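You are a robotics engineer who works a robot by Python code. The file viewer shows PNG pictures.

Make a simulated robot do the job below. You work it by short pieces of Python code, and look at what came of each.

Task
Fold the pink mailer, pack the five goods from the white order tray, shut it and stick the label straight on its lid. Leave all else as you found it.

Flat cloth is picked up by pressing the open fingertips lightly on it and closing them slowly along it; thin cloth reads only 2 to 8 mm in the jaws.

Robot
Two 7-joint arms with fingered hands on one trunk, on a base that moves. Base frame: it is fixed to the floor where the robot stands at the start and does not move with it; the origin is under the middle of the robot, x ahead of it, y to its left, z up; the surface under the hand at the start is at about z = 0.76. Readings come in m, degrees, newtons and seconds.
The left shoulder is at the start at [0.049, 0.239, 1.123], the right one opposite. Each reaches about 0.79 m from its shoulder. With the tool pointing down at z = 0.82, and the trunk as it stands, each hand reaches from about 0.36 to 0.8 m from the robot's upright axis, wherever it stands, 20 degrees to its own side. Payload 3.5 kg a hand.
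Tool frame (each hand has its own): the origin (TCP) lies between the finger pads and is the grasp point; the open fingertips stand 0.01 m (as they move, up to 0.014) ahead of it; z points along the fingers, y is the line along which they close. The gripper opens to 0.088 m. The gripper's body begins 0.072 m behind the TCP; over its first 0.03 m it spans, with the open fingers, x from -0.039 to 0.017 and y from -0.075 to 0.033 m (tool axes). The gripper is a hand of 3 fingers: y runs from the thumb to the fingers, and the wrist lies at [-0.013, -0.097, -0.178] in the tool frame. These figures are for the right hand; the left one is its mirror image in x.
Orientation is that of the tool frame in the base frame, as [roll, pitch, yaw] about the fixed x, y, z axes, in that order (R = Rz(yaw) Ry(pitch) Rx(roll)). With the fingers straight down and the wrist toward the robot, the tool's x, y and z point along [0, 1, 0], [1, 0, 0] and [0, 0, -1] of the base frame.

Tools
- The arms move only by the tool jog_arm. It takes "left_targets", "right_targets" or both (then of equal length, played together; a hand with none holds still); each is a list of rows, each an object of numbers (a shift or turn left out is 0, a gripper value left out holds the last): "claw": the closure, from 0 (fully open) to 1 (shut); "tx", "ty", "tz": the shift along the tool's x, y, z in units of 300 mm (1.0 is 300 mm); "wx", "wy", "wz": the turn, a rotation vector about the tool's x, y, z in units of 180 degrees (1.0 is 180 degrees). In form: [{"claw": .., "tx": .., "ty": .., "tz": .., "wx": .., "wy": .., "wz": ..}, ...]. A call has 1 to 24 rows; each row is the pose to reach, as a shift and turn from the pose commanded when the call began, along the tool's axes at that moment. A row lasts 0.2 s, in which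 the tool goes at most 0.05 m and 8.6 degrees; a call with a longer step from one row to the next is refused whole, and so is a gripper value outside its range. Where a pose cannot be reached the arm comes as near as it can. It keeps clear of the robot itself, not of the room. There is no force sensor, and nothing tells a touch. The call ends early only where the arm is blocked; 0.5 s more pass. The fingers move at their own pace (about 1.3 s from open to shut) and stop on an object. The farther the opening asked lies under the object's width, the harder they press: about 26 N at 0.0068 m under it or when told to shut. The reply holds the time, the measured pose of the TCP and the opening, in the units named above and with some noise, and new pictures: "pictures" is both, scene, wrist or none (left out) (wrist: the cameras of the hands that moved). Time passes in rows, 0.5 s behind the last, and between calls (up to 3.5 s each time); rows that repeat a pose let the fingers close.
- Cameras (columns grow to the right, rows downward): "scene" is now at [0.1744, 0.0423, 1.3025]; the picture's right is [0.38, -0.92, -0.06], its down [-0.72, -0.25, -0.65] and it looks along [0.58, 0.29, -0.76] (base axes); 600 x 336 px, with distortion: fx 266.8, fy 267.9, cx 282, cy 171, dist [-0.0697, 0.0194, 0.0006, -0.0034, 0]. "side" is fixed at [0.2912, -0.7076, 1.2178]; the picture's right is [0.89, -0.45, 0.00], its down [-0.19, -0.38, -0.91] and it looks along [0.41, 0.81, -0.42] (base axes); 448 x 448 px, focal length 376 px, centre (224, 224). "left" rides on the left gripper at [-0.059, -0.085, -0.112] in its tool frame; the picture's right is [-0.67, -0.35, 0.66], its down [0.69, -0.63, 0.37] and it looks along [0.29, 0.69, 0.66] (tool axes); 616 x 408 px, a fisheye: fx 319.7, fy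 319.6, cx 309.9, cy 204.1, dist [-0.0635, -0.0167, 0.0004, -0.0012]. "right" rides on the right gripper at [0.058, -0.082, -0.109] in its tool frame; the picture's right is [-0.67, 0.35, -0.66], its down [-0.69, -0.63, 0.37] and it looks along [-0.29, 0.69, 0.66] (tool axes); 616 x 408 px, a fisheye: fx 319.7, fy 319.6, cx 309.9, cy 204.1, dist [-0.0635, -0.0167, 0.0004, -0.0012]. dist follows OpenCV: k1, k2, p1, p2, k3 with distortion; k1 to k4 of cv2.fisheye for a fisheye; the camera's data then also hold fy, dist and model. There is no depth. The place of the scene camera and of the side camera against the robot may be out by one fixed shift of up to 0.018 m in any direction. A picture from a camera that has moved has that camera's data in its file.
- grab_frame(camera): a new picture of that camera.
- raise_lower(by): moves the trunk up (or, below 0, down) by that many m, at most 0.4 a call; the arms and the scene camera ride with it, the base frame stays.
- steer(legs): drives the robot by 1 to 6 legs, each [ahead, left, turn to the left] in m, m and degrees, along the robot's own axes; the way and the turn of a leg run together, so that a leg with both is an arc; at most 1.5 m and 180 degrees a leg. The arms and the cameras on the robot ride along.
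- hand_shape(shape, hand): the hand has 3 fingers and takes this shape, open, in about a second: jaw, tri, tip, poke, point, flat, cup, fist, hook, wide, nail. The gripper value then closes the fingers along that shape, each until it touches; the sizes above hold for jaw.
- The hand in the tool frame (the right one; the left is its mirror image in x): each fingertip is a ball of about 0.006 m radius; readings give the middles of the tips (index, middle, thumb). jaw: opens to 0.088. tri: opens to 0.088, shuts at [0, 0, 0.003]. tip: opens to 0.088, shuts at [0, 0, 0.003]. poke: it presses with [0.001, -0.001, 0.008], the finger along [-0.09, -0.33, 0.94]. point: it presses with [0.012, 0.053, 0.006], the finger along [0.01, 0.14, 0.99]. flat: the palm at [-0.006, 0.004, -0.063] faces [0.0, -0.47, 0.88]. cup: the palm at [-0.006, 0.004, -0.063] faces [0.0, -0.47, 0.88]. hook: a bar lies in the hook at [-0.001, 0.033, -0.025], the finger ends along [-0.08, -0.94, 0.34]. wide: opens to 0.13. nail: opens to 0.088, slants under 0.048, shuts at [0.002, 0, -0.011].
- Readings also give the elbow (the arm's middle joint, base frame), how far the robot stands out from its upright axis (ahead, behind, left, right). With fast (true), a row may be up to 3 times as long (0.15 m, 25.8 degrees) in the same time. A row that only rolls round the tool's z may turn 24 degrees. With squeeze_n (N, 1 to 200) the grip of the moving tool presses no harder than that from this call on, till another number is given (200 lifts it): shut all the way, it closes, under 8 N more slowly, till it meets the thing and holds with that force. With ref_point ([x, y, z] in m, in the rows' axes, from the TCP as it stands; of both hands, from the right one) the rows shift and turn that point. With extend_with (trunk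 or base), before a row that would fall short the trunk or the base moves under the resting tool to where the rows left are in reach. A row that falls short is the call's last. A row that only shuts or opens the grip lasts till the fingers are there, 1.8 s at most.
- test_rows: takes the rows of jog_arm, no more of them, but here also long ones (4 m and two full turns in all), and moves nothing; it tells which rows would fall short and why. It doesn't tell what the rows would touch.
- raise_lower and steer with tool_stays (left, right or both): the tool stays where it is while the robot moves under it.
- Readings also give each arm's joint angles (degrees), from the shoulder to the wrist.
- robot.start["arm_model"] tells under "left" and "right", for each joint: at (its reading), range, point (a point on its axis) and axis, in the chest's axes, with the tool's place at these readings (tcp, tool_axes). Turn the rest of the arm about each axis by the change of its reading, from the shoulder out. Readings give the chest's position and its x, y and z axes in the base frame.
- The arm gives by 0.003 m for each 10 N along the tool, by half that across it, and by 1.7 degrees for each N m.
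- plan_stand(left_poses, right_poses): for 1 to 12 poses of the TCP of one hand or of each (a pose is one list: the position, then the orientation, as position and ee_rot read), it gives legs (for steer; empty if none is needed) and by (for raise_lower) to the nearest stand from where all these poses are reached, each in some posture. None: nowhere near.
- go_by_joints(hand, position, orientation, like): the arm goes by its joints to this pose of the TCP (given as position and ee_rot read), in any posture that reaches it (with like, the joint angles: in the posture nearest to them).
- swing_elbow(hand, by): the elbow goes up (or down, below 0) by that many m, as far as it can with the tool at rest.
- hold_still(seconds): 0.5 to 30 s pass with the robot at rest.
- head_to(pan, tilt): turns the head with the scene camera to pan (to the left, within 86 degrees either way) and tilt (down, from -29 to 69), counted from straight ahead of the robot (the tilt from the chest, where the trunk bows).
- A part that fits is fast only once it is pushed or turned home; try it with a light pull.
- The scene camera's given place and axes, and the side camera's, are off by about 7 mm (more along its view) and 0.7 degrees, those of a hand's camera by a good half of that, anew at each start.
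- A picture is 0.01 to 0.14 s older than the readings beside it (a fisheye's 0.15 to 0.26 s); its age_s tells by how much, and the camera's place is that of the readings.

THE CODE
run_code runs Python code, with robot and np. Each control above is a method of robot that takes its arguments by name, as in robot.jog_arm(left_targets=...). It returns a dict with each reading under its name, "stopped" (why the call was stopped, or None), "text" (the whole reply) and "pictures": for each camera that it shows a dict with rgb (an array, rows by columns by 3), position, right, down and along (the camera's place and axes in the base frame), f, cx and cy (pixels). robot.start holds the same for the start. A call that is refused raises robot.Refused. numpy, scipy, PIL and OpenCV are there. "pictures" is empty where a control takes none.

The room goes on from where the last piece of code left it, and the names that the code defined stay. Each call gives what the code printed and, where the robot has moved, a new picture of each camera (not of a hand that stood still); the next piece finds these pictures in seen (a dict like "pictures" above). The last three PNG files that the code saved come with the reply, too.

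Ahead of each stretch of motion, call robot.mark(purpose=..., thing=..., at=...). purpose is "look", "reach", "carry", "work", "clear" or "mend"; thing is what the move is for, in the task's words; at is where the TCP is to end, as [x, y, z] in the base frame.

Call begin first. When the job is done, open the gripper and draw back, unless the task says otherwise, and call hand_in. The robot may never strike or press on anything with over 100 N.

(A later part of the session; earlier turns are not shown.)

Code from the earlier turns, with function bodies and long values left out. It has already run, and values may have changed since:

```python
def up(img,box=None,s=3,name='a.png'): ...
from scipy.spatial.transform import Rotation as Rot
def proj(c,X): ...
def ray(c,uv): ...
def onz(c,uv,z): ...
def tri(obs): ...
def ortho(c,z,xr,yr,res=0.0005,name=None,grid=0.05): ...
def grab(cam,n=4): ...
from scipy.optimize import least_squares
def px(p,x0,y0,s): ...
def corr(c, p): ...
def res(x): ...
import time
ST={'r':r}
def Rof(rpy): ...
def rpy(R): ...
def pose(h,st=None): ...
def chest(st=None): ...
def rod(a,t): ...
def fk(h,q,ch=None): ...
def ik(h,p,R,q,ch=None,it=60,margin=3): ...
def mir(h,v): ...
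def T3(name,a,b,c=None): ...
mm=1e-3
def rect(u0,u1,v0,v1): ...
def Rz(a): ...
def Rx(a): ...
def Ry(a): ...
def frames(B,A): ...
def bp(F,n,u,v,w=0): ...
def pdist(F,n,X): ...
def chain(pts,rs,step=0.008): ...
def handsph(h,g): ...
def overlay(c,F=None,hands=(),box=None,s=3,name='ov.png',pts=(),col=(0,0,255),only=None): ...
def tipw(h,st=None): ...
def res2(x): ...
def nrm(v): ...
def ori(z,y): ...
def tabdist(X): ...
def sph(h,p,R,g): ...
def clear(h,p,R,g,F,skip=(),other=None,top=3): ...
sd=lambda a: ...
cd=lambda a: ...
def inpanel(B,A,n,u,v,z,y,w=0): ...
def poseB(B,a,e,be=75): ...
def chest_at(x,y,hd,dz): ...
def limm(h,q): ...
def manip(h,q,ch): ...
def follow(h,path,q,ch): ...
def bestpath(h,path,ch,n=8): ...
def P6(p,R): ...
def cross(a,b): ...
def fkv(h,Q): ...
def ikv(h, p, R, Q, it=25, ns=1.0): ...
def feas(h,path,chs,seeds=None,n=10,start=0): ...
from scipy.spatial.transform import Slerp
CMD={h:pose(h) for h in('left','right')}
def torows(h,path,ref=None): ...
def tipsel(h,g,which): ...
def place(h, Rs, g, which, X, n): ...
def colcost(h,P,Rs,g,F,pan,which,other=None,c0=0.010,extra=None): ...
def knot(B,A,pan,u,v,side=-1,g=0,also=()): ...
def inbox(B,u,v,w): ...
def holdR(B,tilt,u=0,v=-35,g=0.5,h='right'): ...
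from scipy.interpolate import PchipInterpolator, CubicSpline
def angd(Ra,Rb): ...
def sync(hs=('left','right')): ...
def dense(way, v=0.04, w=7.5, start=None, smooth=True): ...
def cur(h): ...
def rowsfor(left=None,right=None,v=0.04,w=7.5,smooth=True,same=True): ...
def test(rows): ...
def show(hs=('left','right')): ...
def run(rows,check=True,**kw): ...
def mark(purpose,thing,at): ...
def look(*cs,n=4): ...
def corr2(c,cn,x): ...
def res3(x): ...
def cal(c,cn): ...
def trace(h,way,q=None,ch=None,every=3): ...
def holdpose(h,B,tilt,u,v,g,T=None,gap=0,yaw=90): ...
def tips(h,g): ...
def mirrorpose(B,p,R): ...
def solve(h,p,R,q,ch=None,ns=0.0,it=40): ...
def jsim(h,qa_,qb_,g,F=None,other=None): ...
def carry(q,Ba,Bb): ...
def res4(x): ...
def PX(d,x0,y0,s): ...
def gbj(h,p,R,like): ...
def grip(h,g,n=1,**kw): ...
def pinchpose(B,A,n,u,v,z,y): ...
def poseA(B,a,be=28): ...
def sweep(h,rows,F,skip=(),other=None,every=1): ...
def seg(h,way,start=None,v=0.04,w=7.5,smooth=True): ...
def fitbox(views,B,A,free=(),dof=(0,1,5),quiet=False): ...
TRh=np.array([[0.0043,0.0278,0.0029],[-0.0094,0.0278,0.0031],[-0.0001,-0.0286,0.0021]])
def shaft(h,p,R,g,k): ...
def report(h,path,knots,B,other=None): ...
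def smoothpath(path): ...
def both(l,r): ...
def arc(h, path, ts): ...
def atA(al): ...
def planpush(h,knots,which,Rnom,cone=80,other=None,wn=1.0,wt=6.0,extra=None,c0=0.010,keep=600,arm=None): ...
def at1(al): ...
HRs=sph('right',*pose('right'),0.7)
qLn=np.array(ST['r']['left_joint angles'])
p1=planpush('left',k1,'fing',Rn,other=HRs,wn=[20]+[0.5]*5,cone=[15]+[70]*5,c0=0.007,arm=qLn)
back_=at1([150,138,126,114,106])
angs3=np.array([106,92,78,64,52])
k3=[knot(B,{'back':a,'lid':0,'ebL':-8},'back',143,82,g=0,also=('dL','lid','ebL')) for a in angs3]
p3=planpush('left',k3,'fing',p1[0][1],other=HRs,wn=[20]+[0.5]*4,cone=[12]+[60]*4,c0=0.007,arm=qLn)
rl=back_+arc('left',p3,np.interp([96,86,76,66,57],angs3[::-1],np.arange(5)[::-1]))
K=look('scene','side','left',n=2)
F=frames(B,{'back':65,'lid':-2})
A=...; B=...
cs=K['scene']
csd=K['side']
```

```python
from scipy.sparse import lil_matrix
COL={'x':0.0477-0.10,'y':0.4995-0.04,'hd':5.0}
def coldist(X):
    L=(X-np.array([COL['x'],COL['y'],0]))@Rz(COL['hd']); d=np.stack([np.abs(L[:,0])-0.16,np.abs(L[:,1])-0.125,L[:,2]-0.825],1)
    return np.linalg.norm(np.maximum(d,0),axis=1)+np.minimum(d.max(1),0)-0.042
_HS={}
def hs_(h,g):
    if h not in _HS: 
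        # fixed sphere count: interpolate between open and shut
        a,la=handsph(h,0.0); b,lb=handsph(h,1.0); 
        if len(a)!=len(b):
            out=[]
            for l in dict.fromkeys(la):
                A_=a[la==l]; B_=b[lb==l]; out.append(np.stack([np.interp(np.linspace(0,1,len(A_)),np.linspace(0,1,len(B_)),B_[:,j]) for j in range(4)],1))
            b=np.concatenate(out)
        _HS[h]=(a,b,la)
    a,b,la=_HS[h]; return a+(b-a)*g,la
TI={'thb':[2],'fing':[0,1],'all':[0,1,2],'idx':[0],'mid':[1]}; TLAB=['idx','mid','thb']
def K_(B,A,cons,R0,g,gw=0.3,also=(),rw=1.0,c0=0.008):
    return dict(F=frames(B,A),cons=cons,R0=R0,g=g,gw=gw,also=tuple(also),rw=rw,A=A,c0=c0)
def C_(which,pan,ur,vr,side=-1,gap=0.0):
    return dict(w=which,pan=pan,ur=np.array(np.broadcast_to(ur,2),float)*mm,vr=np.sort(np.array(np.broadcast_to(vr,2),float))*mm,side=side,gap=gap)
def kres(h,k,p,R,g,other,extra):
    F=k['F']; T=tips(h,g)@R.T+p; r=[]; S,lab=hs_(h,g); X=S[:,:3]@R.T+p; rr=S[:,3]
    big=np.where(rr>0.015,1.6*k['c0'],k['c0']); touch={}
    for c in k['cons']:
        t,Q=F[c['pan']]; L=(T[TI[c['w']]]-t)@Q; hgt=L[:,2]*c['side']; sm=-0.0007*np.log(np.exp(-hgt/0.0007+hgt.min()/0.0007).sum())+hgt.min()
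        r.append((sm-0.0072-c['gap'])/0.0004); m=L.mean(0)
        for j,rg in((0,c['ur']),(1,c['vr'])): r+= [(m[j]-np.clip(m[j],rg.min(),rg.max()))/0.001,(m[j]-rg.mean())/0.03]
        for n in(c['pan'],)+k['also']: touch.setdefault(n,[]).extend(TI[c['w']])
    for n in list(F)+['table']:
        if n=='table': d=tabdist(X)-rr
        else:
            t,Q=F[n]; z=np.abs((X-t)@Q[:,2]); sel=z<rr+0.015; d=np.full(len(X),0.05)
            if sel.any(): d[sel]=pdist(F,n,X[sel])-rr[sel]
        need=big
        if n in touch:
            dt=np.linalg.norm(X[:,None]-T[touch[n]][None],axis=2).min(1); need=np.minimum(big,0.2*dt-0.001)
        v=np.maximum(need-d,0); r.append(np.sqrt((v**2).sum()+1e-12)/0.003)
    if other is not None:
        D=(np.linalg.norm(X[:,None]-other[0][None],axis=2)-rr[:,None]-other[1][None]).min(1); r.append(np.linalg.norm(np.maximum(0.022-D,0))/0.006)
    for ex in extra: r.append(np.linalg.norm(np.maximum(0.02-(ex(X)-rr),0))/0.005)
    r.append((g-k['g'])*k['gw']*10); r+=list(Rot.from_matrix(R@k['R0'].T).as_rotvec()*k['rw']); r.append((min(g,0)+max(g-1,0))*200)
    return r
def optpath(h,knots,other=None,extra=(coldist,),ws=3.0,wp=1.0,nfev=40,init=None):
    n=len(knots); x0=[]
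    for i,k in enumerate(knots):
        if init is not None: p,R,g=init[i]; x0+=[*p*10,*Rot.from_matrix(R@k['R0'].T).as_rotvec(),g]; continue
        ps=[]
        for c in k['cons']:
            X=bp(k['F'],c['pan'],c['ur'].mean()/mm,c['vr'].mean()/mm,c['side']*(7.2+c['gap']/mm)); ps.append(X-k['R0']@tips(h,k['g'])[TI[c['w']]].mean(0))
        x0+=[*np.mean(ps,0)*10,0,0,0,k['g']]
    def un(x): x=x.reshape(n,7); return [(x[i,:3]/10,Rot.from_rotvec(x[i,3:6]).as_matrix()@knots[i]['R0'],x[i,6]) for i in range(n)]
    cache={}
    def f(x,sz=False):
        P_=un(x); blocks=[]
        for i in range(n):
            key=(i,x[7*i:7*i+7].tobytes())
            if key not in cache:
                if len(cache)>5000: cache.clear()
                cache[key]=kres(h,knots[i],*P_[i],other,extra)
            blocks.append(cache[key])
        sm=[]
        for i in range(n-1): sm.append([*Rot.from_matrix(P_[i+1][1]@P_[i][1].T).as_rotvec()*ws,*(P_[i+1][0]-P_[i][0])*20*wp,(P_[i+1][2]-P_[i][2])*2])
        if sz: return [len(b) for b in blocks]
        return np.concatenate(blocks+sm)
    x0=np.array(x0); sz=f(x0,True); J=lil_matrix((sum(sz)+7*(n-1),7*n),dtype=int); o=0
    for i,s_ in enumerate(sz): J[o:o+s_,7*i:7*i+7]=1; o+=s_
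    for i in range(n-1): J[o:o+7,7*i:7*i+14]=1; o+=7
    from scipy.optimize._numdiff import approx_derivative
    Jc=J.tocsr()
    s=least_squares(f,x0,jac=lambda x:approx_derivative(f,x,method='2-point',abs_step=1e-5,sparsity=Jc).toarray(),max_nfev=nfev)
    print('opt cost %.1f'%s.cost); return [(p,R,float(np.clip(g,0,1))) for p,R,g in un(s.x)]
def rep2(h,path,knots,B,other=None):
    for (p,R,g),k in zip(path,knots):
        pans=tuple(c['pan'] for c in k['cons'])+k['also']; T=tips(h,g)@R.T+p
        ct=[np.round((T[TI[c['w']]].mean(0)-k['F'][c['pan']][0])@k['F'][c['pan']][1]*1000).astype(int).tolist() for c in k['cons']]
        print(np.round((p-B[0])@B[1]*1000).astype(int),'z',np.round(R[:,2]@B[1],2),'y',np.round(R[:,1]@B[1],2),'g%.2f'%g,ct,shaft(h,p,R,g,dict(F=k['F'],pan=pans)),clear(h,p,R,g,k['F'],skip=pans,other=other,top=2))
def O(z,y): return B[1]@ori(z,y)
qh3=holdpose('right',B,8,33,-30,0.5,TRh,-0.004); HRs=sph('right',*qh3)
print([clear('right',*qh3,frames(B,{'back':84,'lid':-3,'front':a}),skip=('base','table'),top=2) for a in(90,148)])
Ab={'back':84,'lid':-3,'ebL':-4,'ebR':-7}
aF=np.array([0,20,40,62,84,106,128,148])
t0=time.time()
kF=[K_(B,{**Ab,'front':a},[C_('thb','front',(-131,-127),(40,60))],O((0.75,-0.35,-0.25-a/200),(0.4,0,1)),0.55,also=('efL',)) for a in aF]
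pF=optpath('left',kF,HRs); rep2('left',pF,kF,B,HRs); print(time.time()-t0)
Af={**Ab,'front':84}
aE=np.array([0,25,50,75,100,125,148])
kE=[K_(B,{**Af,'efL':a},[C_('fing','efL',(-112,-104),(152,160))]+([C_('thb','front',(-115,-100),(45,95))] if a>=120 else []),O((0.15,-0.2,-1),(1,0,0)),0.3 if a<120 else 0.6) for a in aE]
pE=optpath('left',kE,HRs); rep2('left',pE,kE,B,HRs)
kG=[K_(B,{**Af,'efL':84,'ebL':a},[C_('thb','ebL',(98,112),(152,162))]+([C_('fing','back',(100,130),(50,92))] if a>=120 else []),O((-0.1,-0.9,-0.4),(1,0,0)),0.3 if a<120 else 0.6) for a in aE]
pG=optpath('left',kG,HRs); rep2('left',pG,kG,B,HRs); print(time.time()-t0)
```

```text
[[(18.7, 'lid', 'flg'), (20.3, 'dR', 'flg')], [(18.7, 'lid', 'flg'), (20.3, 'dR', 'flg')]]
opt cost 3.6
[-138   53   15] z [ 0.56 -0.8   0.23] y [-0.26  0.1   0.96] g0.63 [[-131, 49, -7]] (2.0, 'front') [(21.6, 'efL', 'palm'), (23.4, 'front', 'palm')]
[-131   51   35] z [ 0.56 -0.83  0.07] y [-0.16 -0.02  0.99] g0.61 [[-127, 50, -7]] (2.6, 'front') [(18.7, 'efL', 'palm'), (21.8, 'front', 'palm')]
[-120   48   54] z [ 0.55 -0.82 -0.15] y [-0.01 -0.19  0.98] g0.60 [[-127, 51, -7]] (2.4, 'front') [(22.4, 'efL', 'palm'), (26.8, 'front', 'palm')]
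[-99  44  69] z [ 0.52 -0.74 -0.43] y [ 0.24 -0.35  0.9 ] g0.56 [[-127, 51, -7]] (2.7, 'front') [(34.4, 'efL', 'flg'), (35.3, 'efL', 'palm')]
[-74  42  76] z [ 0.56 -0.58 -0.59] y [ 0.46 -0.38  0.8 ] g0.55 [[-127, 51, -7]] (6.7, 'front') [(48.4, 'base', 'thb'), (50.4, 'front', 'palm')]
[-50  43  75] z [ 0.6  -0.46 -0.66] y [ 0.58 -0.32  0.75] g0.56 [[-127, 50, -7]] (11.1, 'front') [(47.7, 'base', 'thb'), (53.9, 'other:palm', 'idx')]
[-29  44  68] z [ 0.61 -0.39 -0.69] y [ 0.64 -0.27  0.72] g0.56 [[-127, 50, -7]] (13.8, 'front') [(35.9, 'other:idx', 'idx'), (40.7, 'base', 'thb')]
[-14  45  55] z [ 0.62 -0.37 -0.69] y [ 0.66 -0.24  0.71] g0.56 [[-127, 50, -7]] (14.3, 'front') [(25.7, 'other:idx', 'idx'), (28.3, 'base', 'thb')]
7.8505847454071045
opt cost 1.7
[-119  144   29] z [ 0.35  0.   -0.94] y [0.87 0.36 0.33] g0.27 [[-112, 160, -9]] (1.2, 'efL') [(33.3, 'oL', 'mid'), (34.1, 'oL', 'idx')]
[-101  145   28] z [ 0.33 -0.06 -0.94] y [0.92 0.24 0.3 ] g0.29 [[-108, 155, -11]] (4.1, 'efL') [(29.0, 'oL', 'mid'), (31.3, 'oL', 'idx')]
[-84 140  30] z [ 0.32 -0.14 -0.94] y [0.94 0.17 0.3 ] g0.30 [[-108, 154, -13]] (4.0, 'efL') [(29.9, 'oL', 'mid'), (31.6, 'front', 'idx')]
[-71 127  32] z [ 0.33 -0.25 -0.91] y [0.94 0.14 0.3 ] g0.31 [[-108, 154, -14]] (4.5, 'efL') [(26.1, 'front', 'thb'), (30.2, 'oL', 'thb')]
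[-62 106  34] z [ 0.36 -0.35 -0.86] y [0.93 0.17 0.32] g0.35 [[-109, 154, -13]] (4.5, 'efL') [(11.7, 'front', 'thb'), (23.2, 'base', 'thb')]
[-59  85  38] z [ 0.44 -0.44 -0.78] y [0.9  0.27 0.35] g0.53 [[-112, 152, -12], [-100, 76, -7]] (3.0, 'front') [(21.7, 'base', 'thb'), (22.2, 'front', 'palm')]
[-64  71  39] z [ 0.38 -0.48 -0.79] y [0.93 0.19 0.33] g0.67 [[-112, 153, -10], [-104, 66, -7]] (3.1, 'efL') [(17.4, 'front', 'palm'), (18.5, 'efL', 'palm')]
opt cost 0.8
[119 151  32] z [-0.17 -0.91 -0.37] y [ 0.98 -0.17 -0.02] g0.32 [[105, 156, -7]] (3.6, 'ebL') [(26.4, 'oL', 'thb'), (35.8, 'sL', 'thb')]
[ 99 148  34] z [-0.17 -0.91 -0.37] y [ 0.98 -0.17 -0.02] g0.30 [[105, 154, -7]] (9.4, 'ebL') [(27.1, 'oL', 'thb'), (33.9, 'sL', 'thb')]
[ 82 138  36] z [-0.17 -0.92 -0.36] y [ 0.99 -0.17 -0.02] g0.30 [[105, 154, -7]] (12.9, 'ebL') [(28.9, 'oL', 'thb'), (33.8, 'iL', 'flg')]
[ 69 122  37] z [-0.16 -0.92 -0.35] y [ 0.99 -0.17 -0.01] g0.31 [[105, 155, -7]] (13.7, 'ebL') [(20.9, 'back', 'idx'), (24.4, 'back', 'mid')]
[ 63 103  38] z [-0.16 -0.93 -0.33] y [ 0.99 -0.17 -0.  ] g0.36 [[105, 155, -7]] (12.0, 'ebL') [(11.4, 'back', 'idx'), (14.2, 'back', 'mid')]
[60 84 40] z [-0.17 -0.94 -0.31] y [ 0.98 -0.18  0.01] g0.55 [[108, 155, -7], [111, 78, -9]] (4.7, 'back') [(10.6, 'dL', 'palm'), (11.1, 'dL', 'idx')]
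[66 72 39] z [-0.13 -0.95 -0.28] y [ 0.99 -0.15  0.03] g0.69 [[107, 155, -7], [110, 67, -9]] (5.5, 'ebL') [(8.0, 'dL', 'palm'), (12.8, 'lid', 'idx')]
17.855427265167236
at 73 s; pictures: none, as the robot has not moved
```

```python
A4={**Af,'efL':86,'ebL':86}
def sideknots(B,A4,S='L',c0=0.008):
    s=1 if S=='L' else -1; ks=[]
    def Os(z,y): 
        z=np.array(z,float)*[1,s,1]; y=np.array(y,float)*[1,s,1]; return B[1]@ori(z,y)
    def st(a1,a2): 
        A={**A4,'o'+S:a1,'s'+S:a2/2,'i'+S:a2/2}
        if a1>60: A['ef'+S]=A['eb'+S]=max(A4['ef'+S],90*min(a1,90)/90)
        return A
    th=lambda ur,vr=(158,170):C_('thb','o'+S,ur,np.array(vr)*s)
    fi=lambda ur,vr:C_('fing','i'+S,ur,np.array(vr)*s)
    al=('s'+S,'i'+S,'o'+S)
    ks.append(K_(B,st(0,0),[th((-64,-58))],Os((0.8,-0.4,-0.1),(0.3,1,0)),0.5,also=al,rw=0.5))
    ks.append(K_(B,st(22,0),[th((-62,-50))],Os((0.8,-0.5,-0.1),(0.3,1,0.3)),0.5,also=al,rw=0.5))
    ks.append(K_(B,st(45,3),[th((-60,-40))],Os((0.7,-0.6,-0.1),(0.3,0.7,0.7)),0.5,also=al,rw=0.5))
    ks.append(K_(B,st(68,10),[th((-55,-25))],Os((0.65,-0.7,-0.15),(0.3,0.3,0.9)),0.4,also=al,rw=0.5))
    ks.append(K_(B,st(86,28),[th((-50,-10)),fi((-40,30),(215,242))],Os((0.5,-0.8,-0.3),(0.2,-0.2,0.95)),0.35,also=al,rw=0.5))
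    for a2,z,y,g in((60,(0.4,-0.65,-0.6),(0.2,-0.6,0.75),0.35),(90,(0.3,-0.35,-0.85),(0.2,-0.9,0.4),0.35),(120,(0.25,-0.05,-0.95),(0.2,-1,0.05),0.45),(145,(0.2,0.1,-0.95),(0.1,-1,-0.1),0.6),(165,(0.15,0.1,-1),(0.05,-1,-0.1),0.8),(180,(0.1,0.03,-1),(0,-1,-0.03),0.9)):
        ks.append(K_(B,st(90,a2),[th((-30,5),(140,168) if a2>100 else (150,168)),fi((-25,15),(218,240))],Os(z,y),g,also=al+(('ef'+S,'eb'+S) if a2>150 else ()),rw=0.7))
    return ks
kS=sideknots(B,A4); pS=optpath('left',kS,HRs,nfev=60); rep2('left',pS,kS,B,HRs)
stands=[(x_,y_,hd,dz) for x_ in(-0.10,-0.05) for (y_,hd) in((0.38,10),(0.45,4),(0.5,-2)) for dz in(0,0.06)]
chs=[chest_at(*s_) for s_ in stands]; qLn=np.array(ST['r']['left_joint angles']); qRn=np.array(ST['r']['right_joint angles'])
sl=np.array([qLn,[0,40,-20,110,100,-80,60],[20,70,-40,110,90,-70,60]]); sr=np.array([qRn,[30,50,-30,110,80,-70,-30]])
out=[feas('left',[q[:2] for q in P_],chs,seeds=sl)[0].max(1) for P_ in(pF,pE,pG,pS)]+[feas('right',[qh3[:2]],chs,seeds=sr)[0].max(1)]
for i,s_ in enumerate(stands): print(s_,[int(o[i]) for o in out])
```

```text
opt cost 12.0
[-46 191 -14] z [ 0.72 -0.21  0.66] y [ 0.43  0.89 -0.18] g0.42 [[-58, 162, -7]] (9.3, 'oL') [(46.2, 'base', 'thb'), (47.2, 'efL', 'thb')]
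[-40 187  16] z [ 0.68 -0.48  0.55] y [0.5  0.86 0.14] g0.47 [[-54, 161, -7]] (9.8, 'oL') [(43.8, 'efL', 'thb'), (45.3, 'base', 'thb')]
[-33 173  45] z [ 0.58 -0.73  0.36] y [0.57 0.68 0.45] g0.47 [[-49, 161, -7]] (11.0, 'oL') [(34.6, 'efL', 'thb'), (43.7, 'front', 'thb')]
[-25 150  71] z [ 0.43 -0.9   0.09] y [0.61 0.36 0.71] g0.40 [[-44, 164, -7]] (12.6, 'oL') [(19.4, 'efL', 'thb'), (36.7, 'front', 'thb')]
[-29 115  88] z [ 0.17 -0.91 -0.37] y [ 0.54 -0.22  0.81] g0.37 [[-47, 170, -7], [-8, 223, -8]] (12.1, 'oL') [(3.9, 'efL', 'thb'), (27.1, 'front', 'thb')]
[-11 100  76] z [ 0.07 -0.81 -0.59] y [ 0.31 -0.54  0.78] g0.38 [[-21, 158, -7], [2, 221, -8]] (10.3, 'oL') [(2.0, 'efL', 'thb'), (26.7, 'ebL', 'thb')]
[ 3 93 67] z [ 0.04 -0.59 -0.81] y [ 0.11 -0.8   0.59] g0.43 [[0, 156, -7], [9, 224, -8]] (6.3, 'oL') [(7.4, 'efL', 'thb'), (7.8, 'ebL', 'thb')]
[ 1 94 55] z [ 0.03 -0.39 -0.92] y [ 0.03 -0.92  0.39] g0.56 [[0, 153, -7], [3, 222, -8]] (3.8, 'oL') [(7.2, 'efL', 'thb'), (7.3, 'ebL', 'thb')]
[ 0 98 49] z [ 0.03 -0.25 -0.97] y [-0.01 -0.97  0.25] g0.70 [[0, 151, -7], [2, 218, -8]] (2.9, 'oL') [(7.0, 'ebL', 'thb'), (7.2, 'efL', 'thb')]
[ -9 102  42] z [ 0.04 -0.19 -0.98] y [-0.   -0.98  0.19] g0.80 [[-8, 146, -7], [-6, 219, -8]] (2.7, 'oL') [(29.7, 'iL', 'palm'), (29.7, 'sL', 'palm')]
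[-10 106  39] z [ 0.05 -0.15 -0.99] y [ 0.   -0.99  0.15] g0.90 [[-10, 144, -7], [-8, 219, -8]] (3.0, 'oL') [(27.6, 'iL', 'palm'), (27.6, 'sL', 'palm')]
(-0.1, 0.38, 10, 0) [31, 17, -2, 30, 46]
(-0.1, 0.38, 10, 0.06) [-10, 27, -39, -22, 41]
(-0.1, 0.45, 4, 0) [22, 18, 42, 25, 47]
(-0.1, 0.45, 4, 0.06) [-4, 27, 22, -21, 41]
(-0.1, 0.5, -2, 0) [15, 18, 46, 22, 43]
(-0.1, 0.5, -2, 0.06) [10, 27, 36, -22, 33]
(-0.05, 0.38, 10, 0) [22, 10, 42, 33, 51]
(-0.05, 0.38, 10, 0.06) [29, 20, 25, 9, 46]
(-0.05, 0.45, 4, 0) [21, 11, 47, 27, 52]
(-0.05, 0.45, 4, 0.06) [17, 21, 38, -2, 48]
(-0.05, 0.5, -2, 0) [14, 12, 51, 24, 50]
(-0.05, 0.5, -2, 0.06) [8, 22, 41, -5, 46]
at 73 s; pictures: none, as the robot has not moved
```

```python
F=frames(B,A); c_=cur('left'); Rm=Slerp([0,1],Rot.from_matrix([c_[1],pF[0][1]]))
rl=seg('left',[(c_[0]+B[1]@np.array([0.004,0.06,0.006]),c_[1],0.0,0.03),(inbox(B,75,250,85),Rm(0.25).as_matrix(),0.3)])
c2=cur('right'); rr_=seg('right',[(c2[0]+[0,0,0.018],c2[1],0.7,0.012),(c2[0]+[0.0,0.005,0.05],c2[1],0.6,0.02)])
print(sweep('left',{'left':rl},F))
mark('clear','pink mailer',rl[-1][0])
if run(both(rl,rr_)):
    mark('reach','pink mailer front wall',pF[0][0])
    r=robot.steer(legs=[[-0.115,-0.083,7.8]]); ST['r']=r
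    ST['r']=robot.hold_still(seconds=0.5); sync(); show(); print(ST['r']['robot x, y, heading'])
    x_,y_,hd=ST['r']['robot x, y, heading']; COL.update(x=x_,y=y_,hd=hd)
    K=look('scene'); overlay(K['scene'],F,(),(100,0,460,280),4,'o3.png',pts=list(tipw('left'))+list(tipw('right')))
```

```text
[((12.5, 'ebL', 'thb'), 0), ((35.8, 'ebL', 'idx'), 1), ((36.5, 'ebL', 'idx'), 2)]
left p [0.4675 0.7288 0.8478] dp mm [-0.  -0.2  1.5] dR 0.2 w 0.0455 q [5.1, 25.8, 14.1, 94.9, 142.1, -86.9, -4.5]
right p [0.5054 0.2609 0.8119] dp mm [ 0.7 -0.2 -1. ] dR 0.1 w 0.0356 q [37.6, 54.3, -26.2, 97.2, 121.8, -93.4, -41.8]
t 76.2 chest [0.0703, 0.5022, 1.1232] None
left p [0.3198 0.6965 0.8469] dp mm [0. 0. 0.] dR 0.0 w 0.0611 q [5.1, 25.7, 14.2, 94.6, 142.4, -87.1, -4.8]
right p [0.4199 0.2389 0.8131] dp mm [0. 0. 0.] dR 0.0 w 0.0356 q [37.5, 54.4, -26.2, 97.3, 121.7, -93.3, -41.8]
t 78.8 chest [-0.0415, 0.4183, 1.1224] None
[-0.064, 0.4121, 5.6]
at 79 s; pictures: scene, right, left, side, o3.png
```

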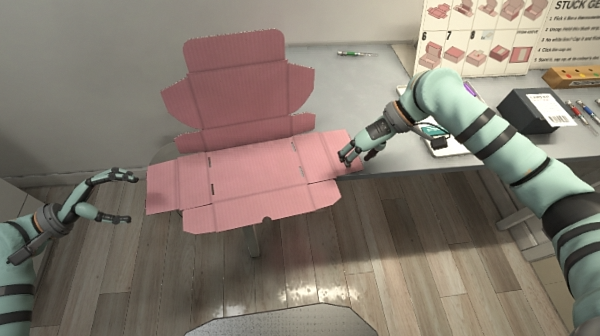

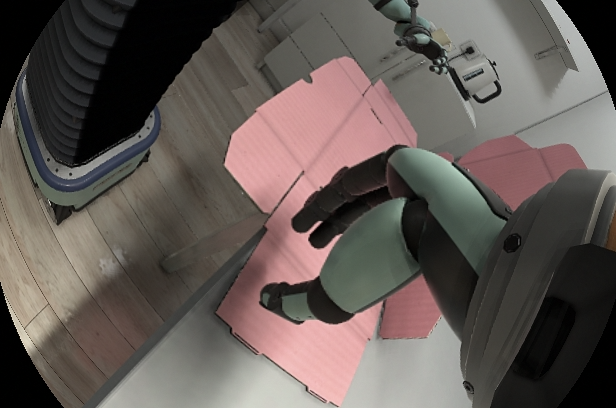

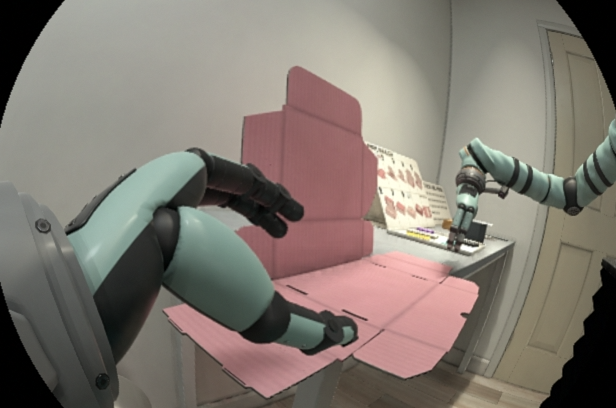

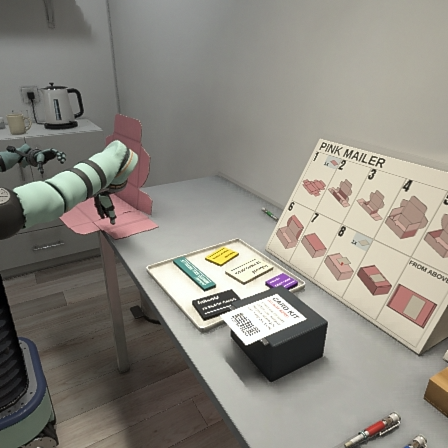

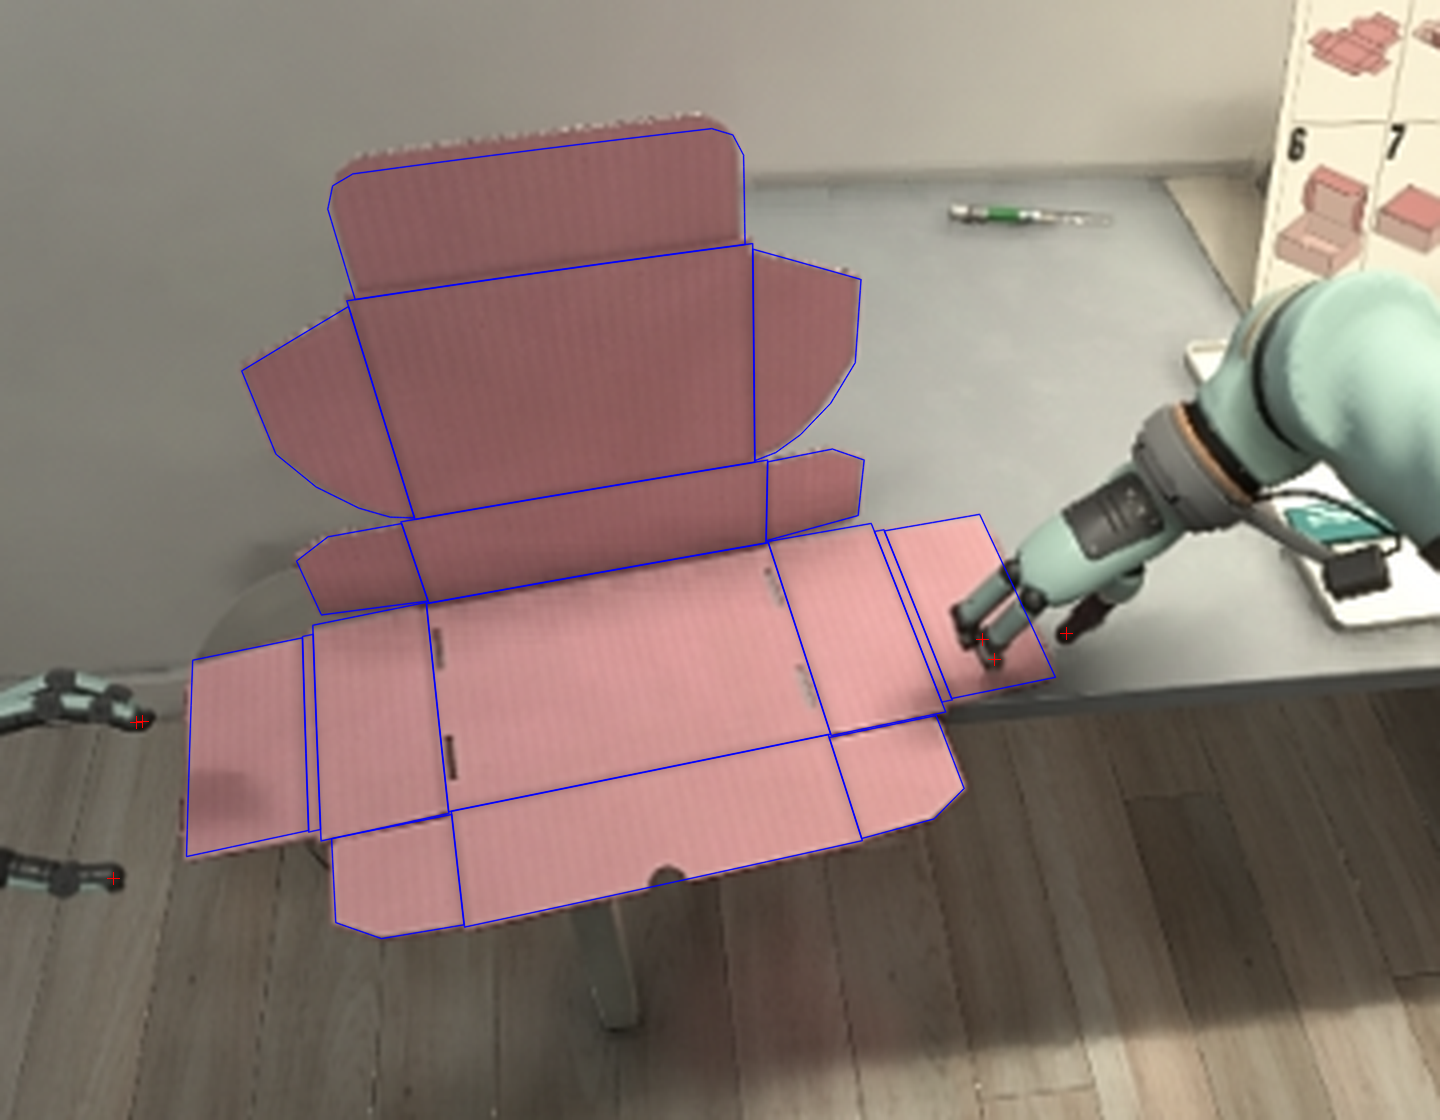

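```python
A={**A}; F=frames(B,A)
qh3=holdpose('right',B,8,33,-28,0.5,TRh,-0.004)
rr_=seg('right',[(qh3[0]+B[1]@np.array([-0.012,-0.02,0.035]),qh3[1],0.5),(qh3[0]+[0,0,0.009],qh3[1],0.5,0.015),qh3+(0.005,)])
p0,R0,g0=pF[0]
pre=(p0+B[1]@np.array([-0.035,0.03,-0.008]),R0,g0); und=(p0+[0,0,-0.007],R0,g0)
rl=seg('left',[(inbox(B,-185,150,45),Slerp([0,1],Rot.from_matrix([CMD['left'][1],R0]))(0.65).as_matrix(),0.5),pre,und+(0.015,)])
print(len(rl),sweep('left',{'left':rl},F),sweep('right',{'right':rr_[:-2]},F))
def along(path,keys,vals): 
    keys=np.array(keys,float); I=np.arange(len(keys)); 
    t=np.interp(vals,keys,I); t=np.where(np.array(vals)>keys[-1],I[-1]+(np.array(vals)-keys[-1])/(keys[-1]-keys[-2]),t)
    fp=CubicSpline(I,np.array([q[0] for q in path])); fr=Slerp(I,Rot.from_matrix([q[1] for q in path]))
    return [(fp(x),fr(min(x,I[-1])).as_matrix(),float(np.interp(x,I,[q[2] for q in path]))) for x in t]
fold=along(pF,aF,[0,10,21,32,42,51,60,70,81,93,106,119,131,140,147,152,156,159])
print(test({'left':rl+fold}),max(angd(a[1],b[1]) for a,b in zip(fold[:-1],fold[1:])))
mark('reach','pink mailer front wall',und[0])
run(both(rl,rr_))
K=look('scene','left'); overlay(K['scene'],F,(),(100,0,460,280),4,'o3.png',pts=list(tipw('left'))+list(tipw('right')))
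overlay(K['left'],F,(),None,2.4,'o1.png',pts=list(tipw('left')));
```

```text
15 [((7.4, 'front', 'thb'), 14), ((8.7, 'front', 'thb'), 13), ((15.2, 'front', 'thb'), 12)] [((4.0, 'base', 'thb'), 8), ((11.8, 'base', 'thb'), 7), ((23.1, 'base', 'thb'), 6)]
left hand would fall short: row 8, 9, 10, 11, 12, 13 (row 8: the arm would meet the robot's body; short by 0.037 m and 13.0 degrees; another posture of the arm reaches the last pose; with extend_with the robot looks for a place from which the rows are in reach) 7.972718655781441
NOT RUN: left hand would fall short: row 10, 11, 12, 13, 14, 15 (row 10: the arm would meet the robot's body; short by 0.018 m and 6.0 degrees; another posture of the arm reaches the last pose; with extend_with the robot looks for a place from which the rows are in reach)
at 79 s; pictures: scene, side, o3.png, o1.png
```

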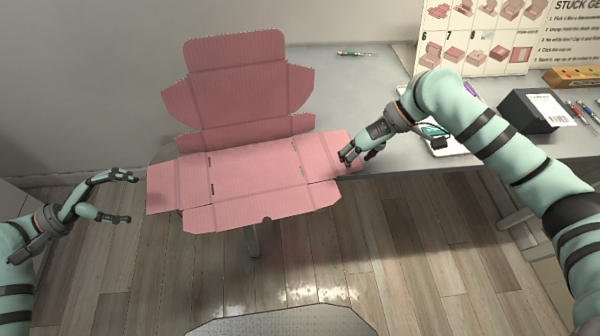

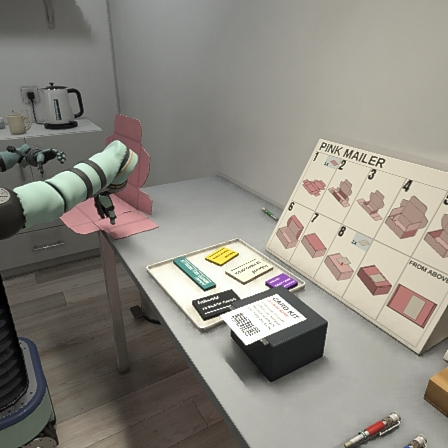

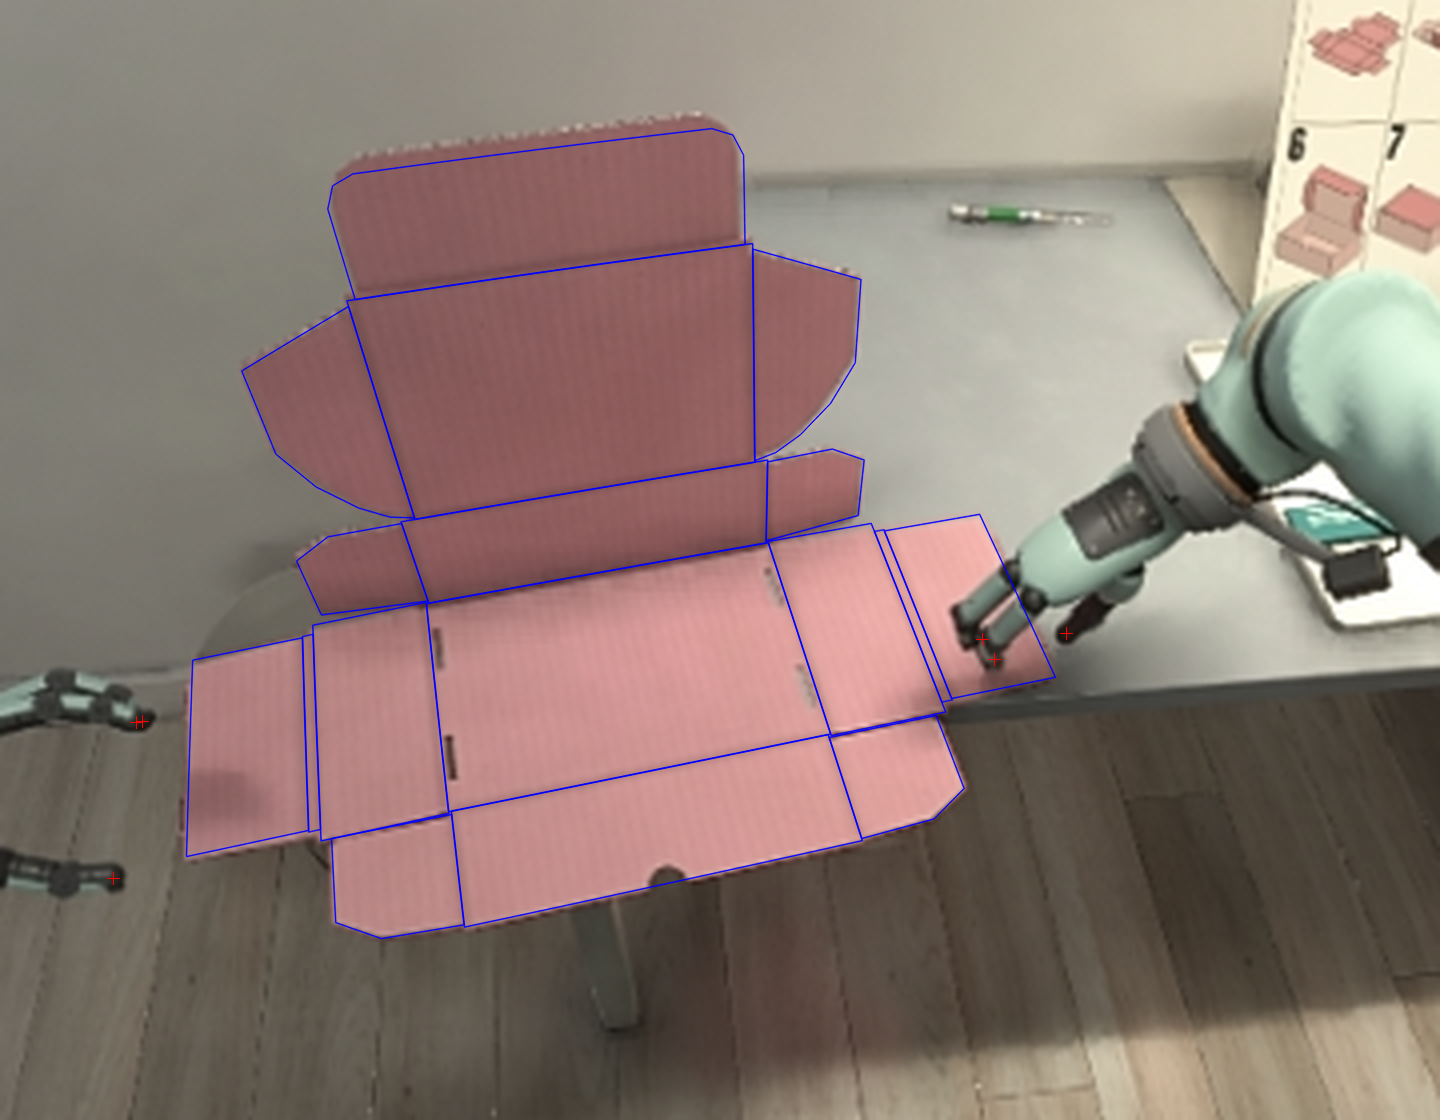

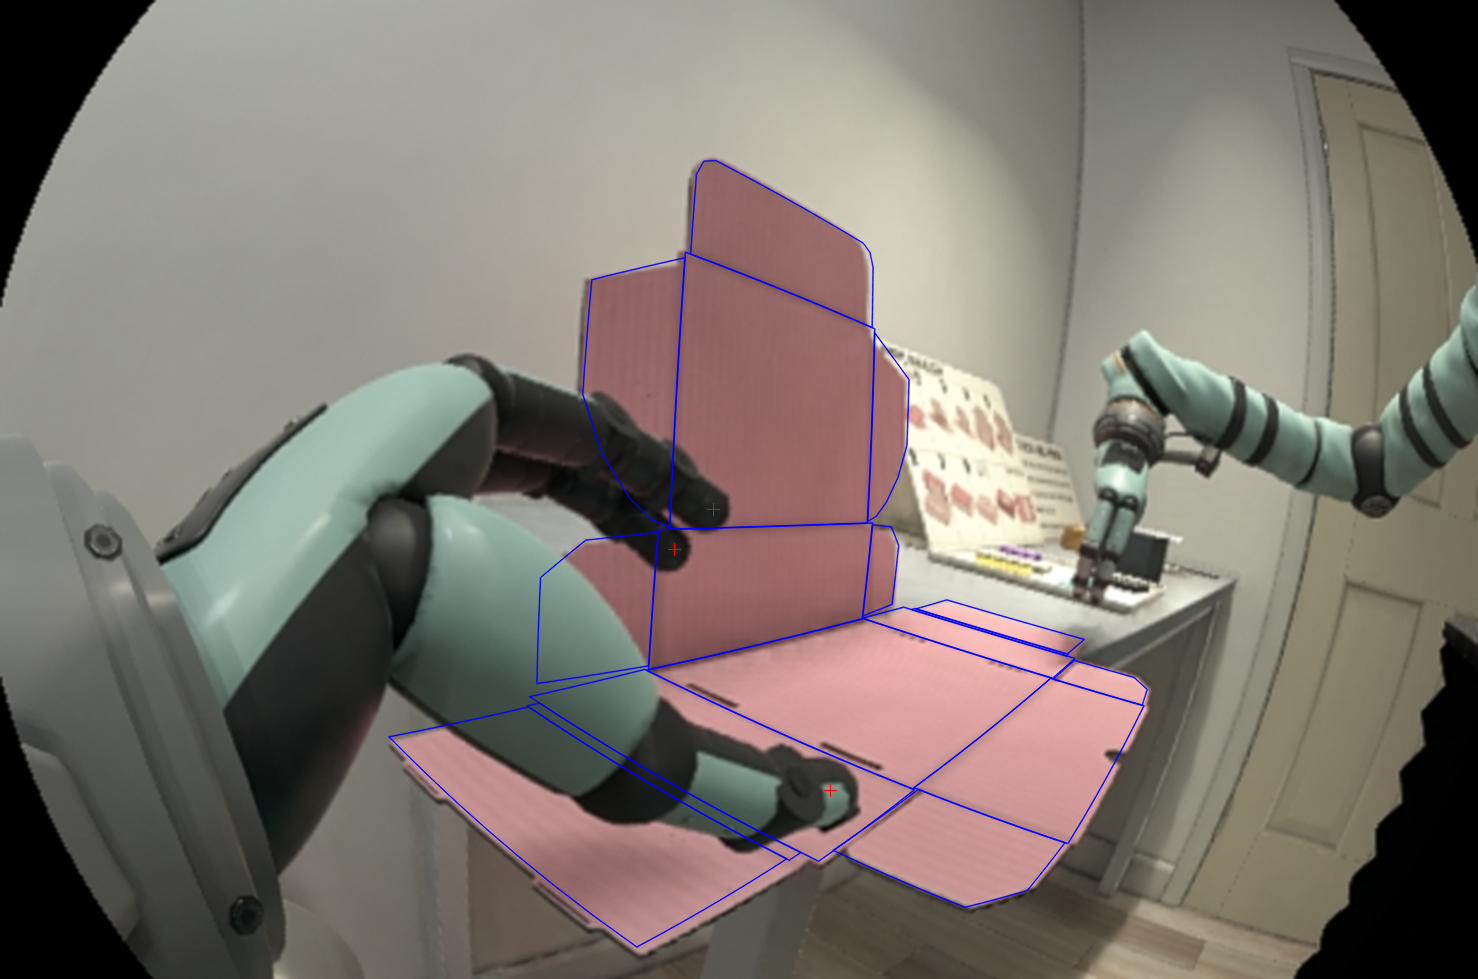

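```python
def col2(X): return coldist(X)-0.04
def slerp(Ra,Rb,t): return Slerp([0,1],Rot.from_matrix([Ra,Rb]))(float(np.clip(t,0,1))).as_matrix()
Rend=O((0.6,-0.4,-0.7),(0.66,-0.24,0.71)); res_={}
for nm,Rs_,g_,wh in(('A',O((0.35,-0.93,0.1),(0.9,0.35,0.1)),1.0,'all'),('B',O((0.55,-0.7,-0.3),(0.2,-0.3,0.9)),0.75,'thb'),('C',O((0.45,-0.88,0.05),(0.65,0.35,0.65)),0.6,'thb')):
    kF=[K_(B,{**Ab,'front':a},[C_(wh,'front',(-133,-128) if a<30 else (-130,-126),(60,90) if a<60 else (45,70))],slerp(Rs_,Rend,a/110),g_,also=('efL',),rw=2.0) for a in aF]
    pF=optpath('left',kF,HRs,extra=(col2,)); rep2('left',pF,kF,B,HRs)
    p0,R0,g0=pF[0]; pre=(p0+B[1]@np.array([-0.035,0.03,-0.008]),R0,g0); und=(p0+[0,0,-0.007],R0,g0)
    rl=seg('left',[(inbox(B,-180,160,45),slerp(CMD['left'][1],R0,0.65),g0),pre,und+(0.015,)])
    fold=along(pF,aF,[0,10,21,32,42,51,60,70,81,93,106,119,131,140,147,152,156,159])
    print(nm,len(rl),sweep('left',{'left':rl},F),test({'left':rl+fold}),max(angd(a[1],b[1]) for a,b in zip(fold[:-1],fold[1:]))); res_[nm]=(kF,pF,rl,fold)
```

```text
opt cost 24.6
[-130   85  -12] z [-0.01 -0.97  0.25] y [ 1.   -0.02 -0.06] g0.97 [[-128, 81, -13]] (3.7, 'front') [(11.8, 'efL', 'palm'), (25.6, 'oL', 'idx')]
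[-133   90    5] z [-0.02 -0.94  0.35] y [ 1.   -0.04 -0.06] g0.86 [[-128, 87, -15]] (2.9, 'front') [(14.1, 'efL', 'palm'), (22.2, 'oL', 'mid')]
[-128   82   29] z [-0.05 -0.81 -0.58] y [ 0.9  -0.29  0.33] g0.97 [[-130, 80, -13]] (-2.7, 'front') [(11.6, 'efL', 'palm'), (32.2, 'front', 'palm')]
[-114   62   47] z [ 0.08 -0.66 -0.75] y [ 0.8  -0.41  0.45] g1.00 [[-130, 61, -13]] (1.4, 'front') [(29.3, 'front', 'palm'), (30.0, 'efL', 'palm')]
[-95  60  58] z [ 0.16 -0.59 -0.79] y [ 0.84 -0.34  0.43] g1.00 [[-130, 58, -15]] (-2.6, 'front') [(36.4, 'front', 'palm'), (38.1, 'efL', 'palm')]
[-75  60  61] z [ 0.38 -0.52 -0.77] y [ 0.76 -0.3   0.58] g0.92 [[-130, 58, -15]] (4.7, 'front') [(46.6, 'base', 'thb'), (50.0, 'front', 'palm')]
[-52  59  51] z [ 0.46 -0.48 -0.75] y [ 0.73 -0.27  0.63] g0.98 [[-126, 58, -12]] (7.6, 'front') [(37.6, 'base', 'thb'), (44.7, 'base', 'mid')]
[-35  58  38] z [ 0.5  -0.46 -0.73] y [ 0.72 -0.26  0.65] g1.00 [[-126, 58, -10]] (11.7, 'front') [(24.5, 'base', 'thb'), (26.7, 'table', 'thb')]
A 10 [((7.4, 'front', 'idx'), 9), ((7.7, 'efL', 'idx'), 5), ((8.1, 'front', 'idx'), 8)] every row is in reach 33.90546026478895
opt cost 4.9
[-138   77    5] z [ 0.47 -0.88  0.09] y [-0.29 -0.06  0.95] g0.86 [[-133, 76, -7]] (1.9, 'front') [(15.2, 'efL', 'palm'), (35.8, 'front', 'palm')]
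[-131   77   26] z [ 0.47 -0.88 -0.03] y [-0.22 -0.14  0.96] g0.84 [[-128, 77, -7]] (2.5, 'front') [(13.4, 'efL', 'palm'), (34.6, 'front', 'palm')]
[-121   74   44] z [ 0.46 -0.87 -0.18] y [-0.1  -0.25  0.96] g0.82 [[-126, 76, -7]] (2.6, 'front') [(14.8, 'efL', 'palm'), (32.0, 'efL', 'flg')]
[-103   60   61] z [ 0.43 -0.83 -0.37] y [ 0.1  -0.36  0.93] g0.77 [[-126, 64, -7]] (3.0, 'front') [(20.4, 'efL', 'palm'), (22.7, 'efL', 'flg')]
[-81  53  69] z [ 0.47 -0.72 -0.5 ] y [ 0.31 -0.4   0.86] g0.74 [[-126, 58, -7]] (6.4, 'front') [(37.4, 'efL', 'palm'), (38.4, 'efL', 'flg')]
[-57  53  69] z [ 0.56 -0.58 -0.59] y [ 0.48 -0.35  0.8 ] g0.76 [[-126, 58, -7]] (10.9, 'front') [(46.8, 'base', 'thb'), (50.9, 'front', 'palm')]
[-37  53  62] z [ 0.58 -0.5  -0.64] y [ 0.56 -0.31  0.76] g0.76 [[-126, 57, -7]] (13.2, 'front') [(39.9, 'base', 'thb'), (43.1, 'table', 'thb')]
[-22  53  49] z [ 0.59 -0.47 -0.65] y [ 0.59 -0.3   0.75] g0.75 [[-126, 57, -7]] (13.1, 'front') [(27.7, 'base', 'thb'), (29.3, 'table', 'thb')]
B 15 [((2.9, 'front', 'idx'), 14), ((7.0, 'front', 'mid'), 13), ((15.0, 'front', 'mid'), 12)] left hand would fall short: row 8, 9, 10 (row 8: the arm would meet the robot's body; short by 0.012 m and 4.0 degrees; another posture of the arm reaches the last pose; with extend_with the robot looks for a place from which the rows are in reach) 8.407765257451633
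opt cost 8.1
[-136   97   13] z [ 0.29 -0.93  0.24] y [-0.1   0.22  0.97] g0.67 [[-133, 90, -7]] (2.4, 'front') [(7.6, 'efL', 'palm'), (49.5, 'front', 'palm')]
[-131   95   33] z [ 0.31 -0.94  0.14] y [-0.05  0.13  0.99] g0.70 [[-130, 90, -7]] (2.8, 'front') [(7.7, 'efL', 'palm'), (47.9, 'front', 'palm')]
[-118   89   48] z [ 0.35 -0.94  0.  ] y [0.05 0.02 1.  ] g0.71 [[-126, 86, -7]] (3.0, 'front') [(7.8, 'efL', 'palm'), (42.8, 'front', 'palm')]
[-100   69   65] z [ 0.36 -0.91 -0.21] y [ 0.21 -0.14  0.97] g0.67 [[-126, 70, -7]] (2.8, 'front') [(10.1, 'efL', 'palm'), (26.0, 'efL', 'flg')]
[-74  55  74] z [ 0.43 -0.77 -0.47] y [ 0.49 -0.25  0.84] g0.59 [[-126, 60, -7]] (4.9, 'front') [(31.9, 'efL', 'palm'), (35.5, 'front', 'palm')]
[-51  54  73] z [ 0.52 -0.61 -0.6 ] y [ 0.6  -0.25  0.76] g0.61 [[-126, 58, -7]] (9.9, 'front') [(46.8, 'base', 'thb'), (48.7, 'front', 'palm')]
[-31  53  66] z [ 0.55 -0.52 -0.65] y [ 0.63 -0.24  0.74] g0.61 [[-126, 58, -7]] (12.9, 'front') [(39.9, 'base', 'thb'), (43.1, 'table', 'thb')]
[-17  53  54] z [ 0.57 -0.48 -0.66] y [ 0.64 -0.24  0.73] g0.60 [[-126, 58, -7]] (13.4, 'front') [(27.7, 'base', 'thb'), (29.3, 'table', 'thb')]
C 13 [((7.1, 'efL', 'palm'), 12), ((9.8, 'front', 'thb'), 11), ((17.7, 'front', 'thb'), 10)] left hand would fall short: row 6, 7, 8, 9, 10, 11, 12, 13, 14, 15, 16, 17, 18, 19, 20, 21, 22, 23, 24 (row 6: joint 5 at its end (1 is at the shoulder); short by 0.018 m and 8.0 degrees; another posture of the arm reaches the last pose; with extend_with the robot looks for a place from which the rows are in reach) 10.654180197308253
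at 79 s; pictures: scene, side
```

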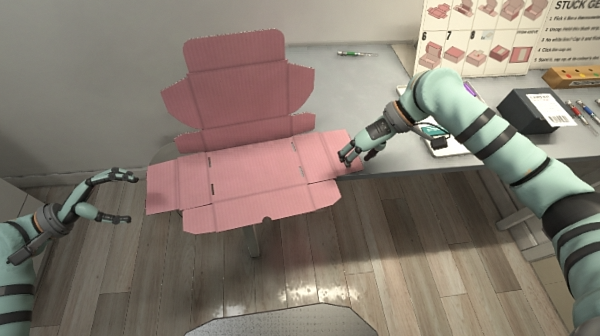

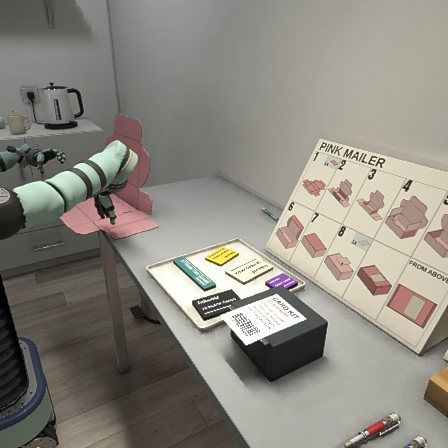

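```python
kF,pF,_,_=res_['B']
def regap(h,q,g,which='thb'):
    p,R,g0=q; return (p+R@(tips(h,g0)[TI[which]].mean(0)-tips(h,g)[TI[which]].mean(0)),R,g)
pF=[regap('left',q,0.65) for q in pF]
print([ (shaft('left',*q,dict(F=k['F'],pan=('front','efL'))),clear('left',*q,k['F'],skip=('front','efL'),other=HRs,top=1)) for q,k in zip(pF,kF)])
p0,R0,g0=pF[0]; und=(p0+[0,0,-0.006],R0,g0); pre=(und[0]+B[1]@np.array([-0.018,0.04,0]),R0,g0)
fold=along(pF,aF,[0,10,21,32,42,51,60,70,81,93,106,119,131,140,147,152,156,159])
for mid_ in((-165,185,40),(-160,200,30)):
    rl=seg('left',[(inbox(B,*mid_),slerp(CMD['left'][1],R0,0.65),g0),pre,und+(0.015,)])
    print(len(rl),sweep('left',{'left':rl},F),test({'left':rl+fold}),max(angd(a[1],b[1]) for a,b in zip(fold[:-1],fold[1:])))
```

```text
[((0.1, 'front'), [(17.6, 'efL', 'palm')]), ((1.0, 'front'), [(15.3, 'efL', 'palm')]), ((1.5, 'front'), [(17.5, 'efL', 'palm')]), ((2.4, 'front'), [(20.9, 'efL', 'flg')]), ((6.0, 'front'), [(37.6, 'efL', 'flg')]), ((10.6, 'front'), [(46.8, 'base', 'thb')]), ((13.2, 'front'), [(39.9, 'base', 'thb')]), ((13.4, 'front'), [(27.7, 'base', 'thb')])]
14 [((6.0, 'front', 'thb'), 13), ((6.4, 'front', 'thb'), 12), ((8.0, 'front', 'thb'), 11)] left hand would fall short: row 8, 9, 10, 11, 12, 13, 14, 15, 16, 17, 18, 19, 20, 21, 22, 23, 24 (row 8: joint 5 at its end (1 is at the shoulder); short by 0.008 m and 3.0 degrees; another posture of the arm reaches the last pose; with extend_with the robot looks for a place from which the rows are in reach) 8.407765257451633
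14 [((6.0, 'front', 'thb'), 13), ((6.4, 'front', 'thb'), 12), ((8.2, 'front', 'thb'), 11)] left hand would fall short: row 8, 9, 10, 11 (row 8: joint 5 at its end (1 is at the shoulder); short by 0.015 m and 5.0 degrees; another posture of the arm reaches the last pose; with extend_with the robot looks for a place from which the rows are in reach) 8.407765257451633
at 79 s; pictures: scene, side
```

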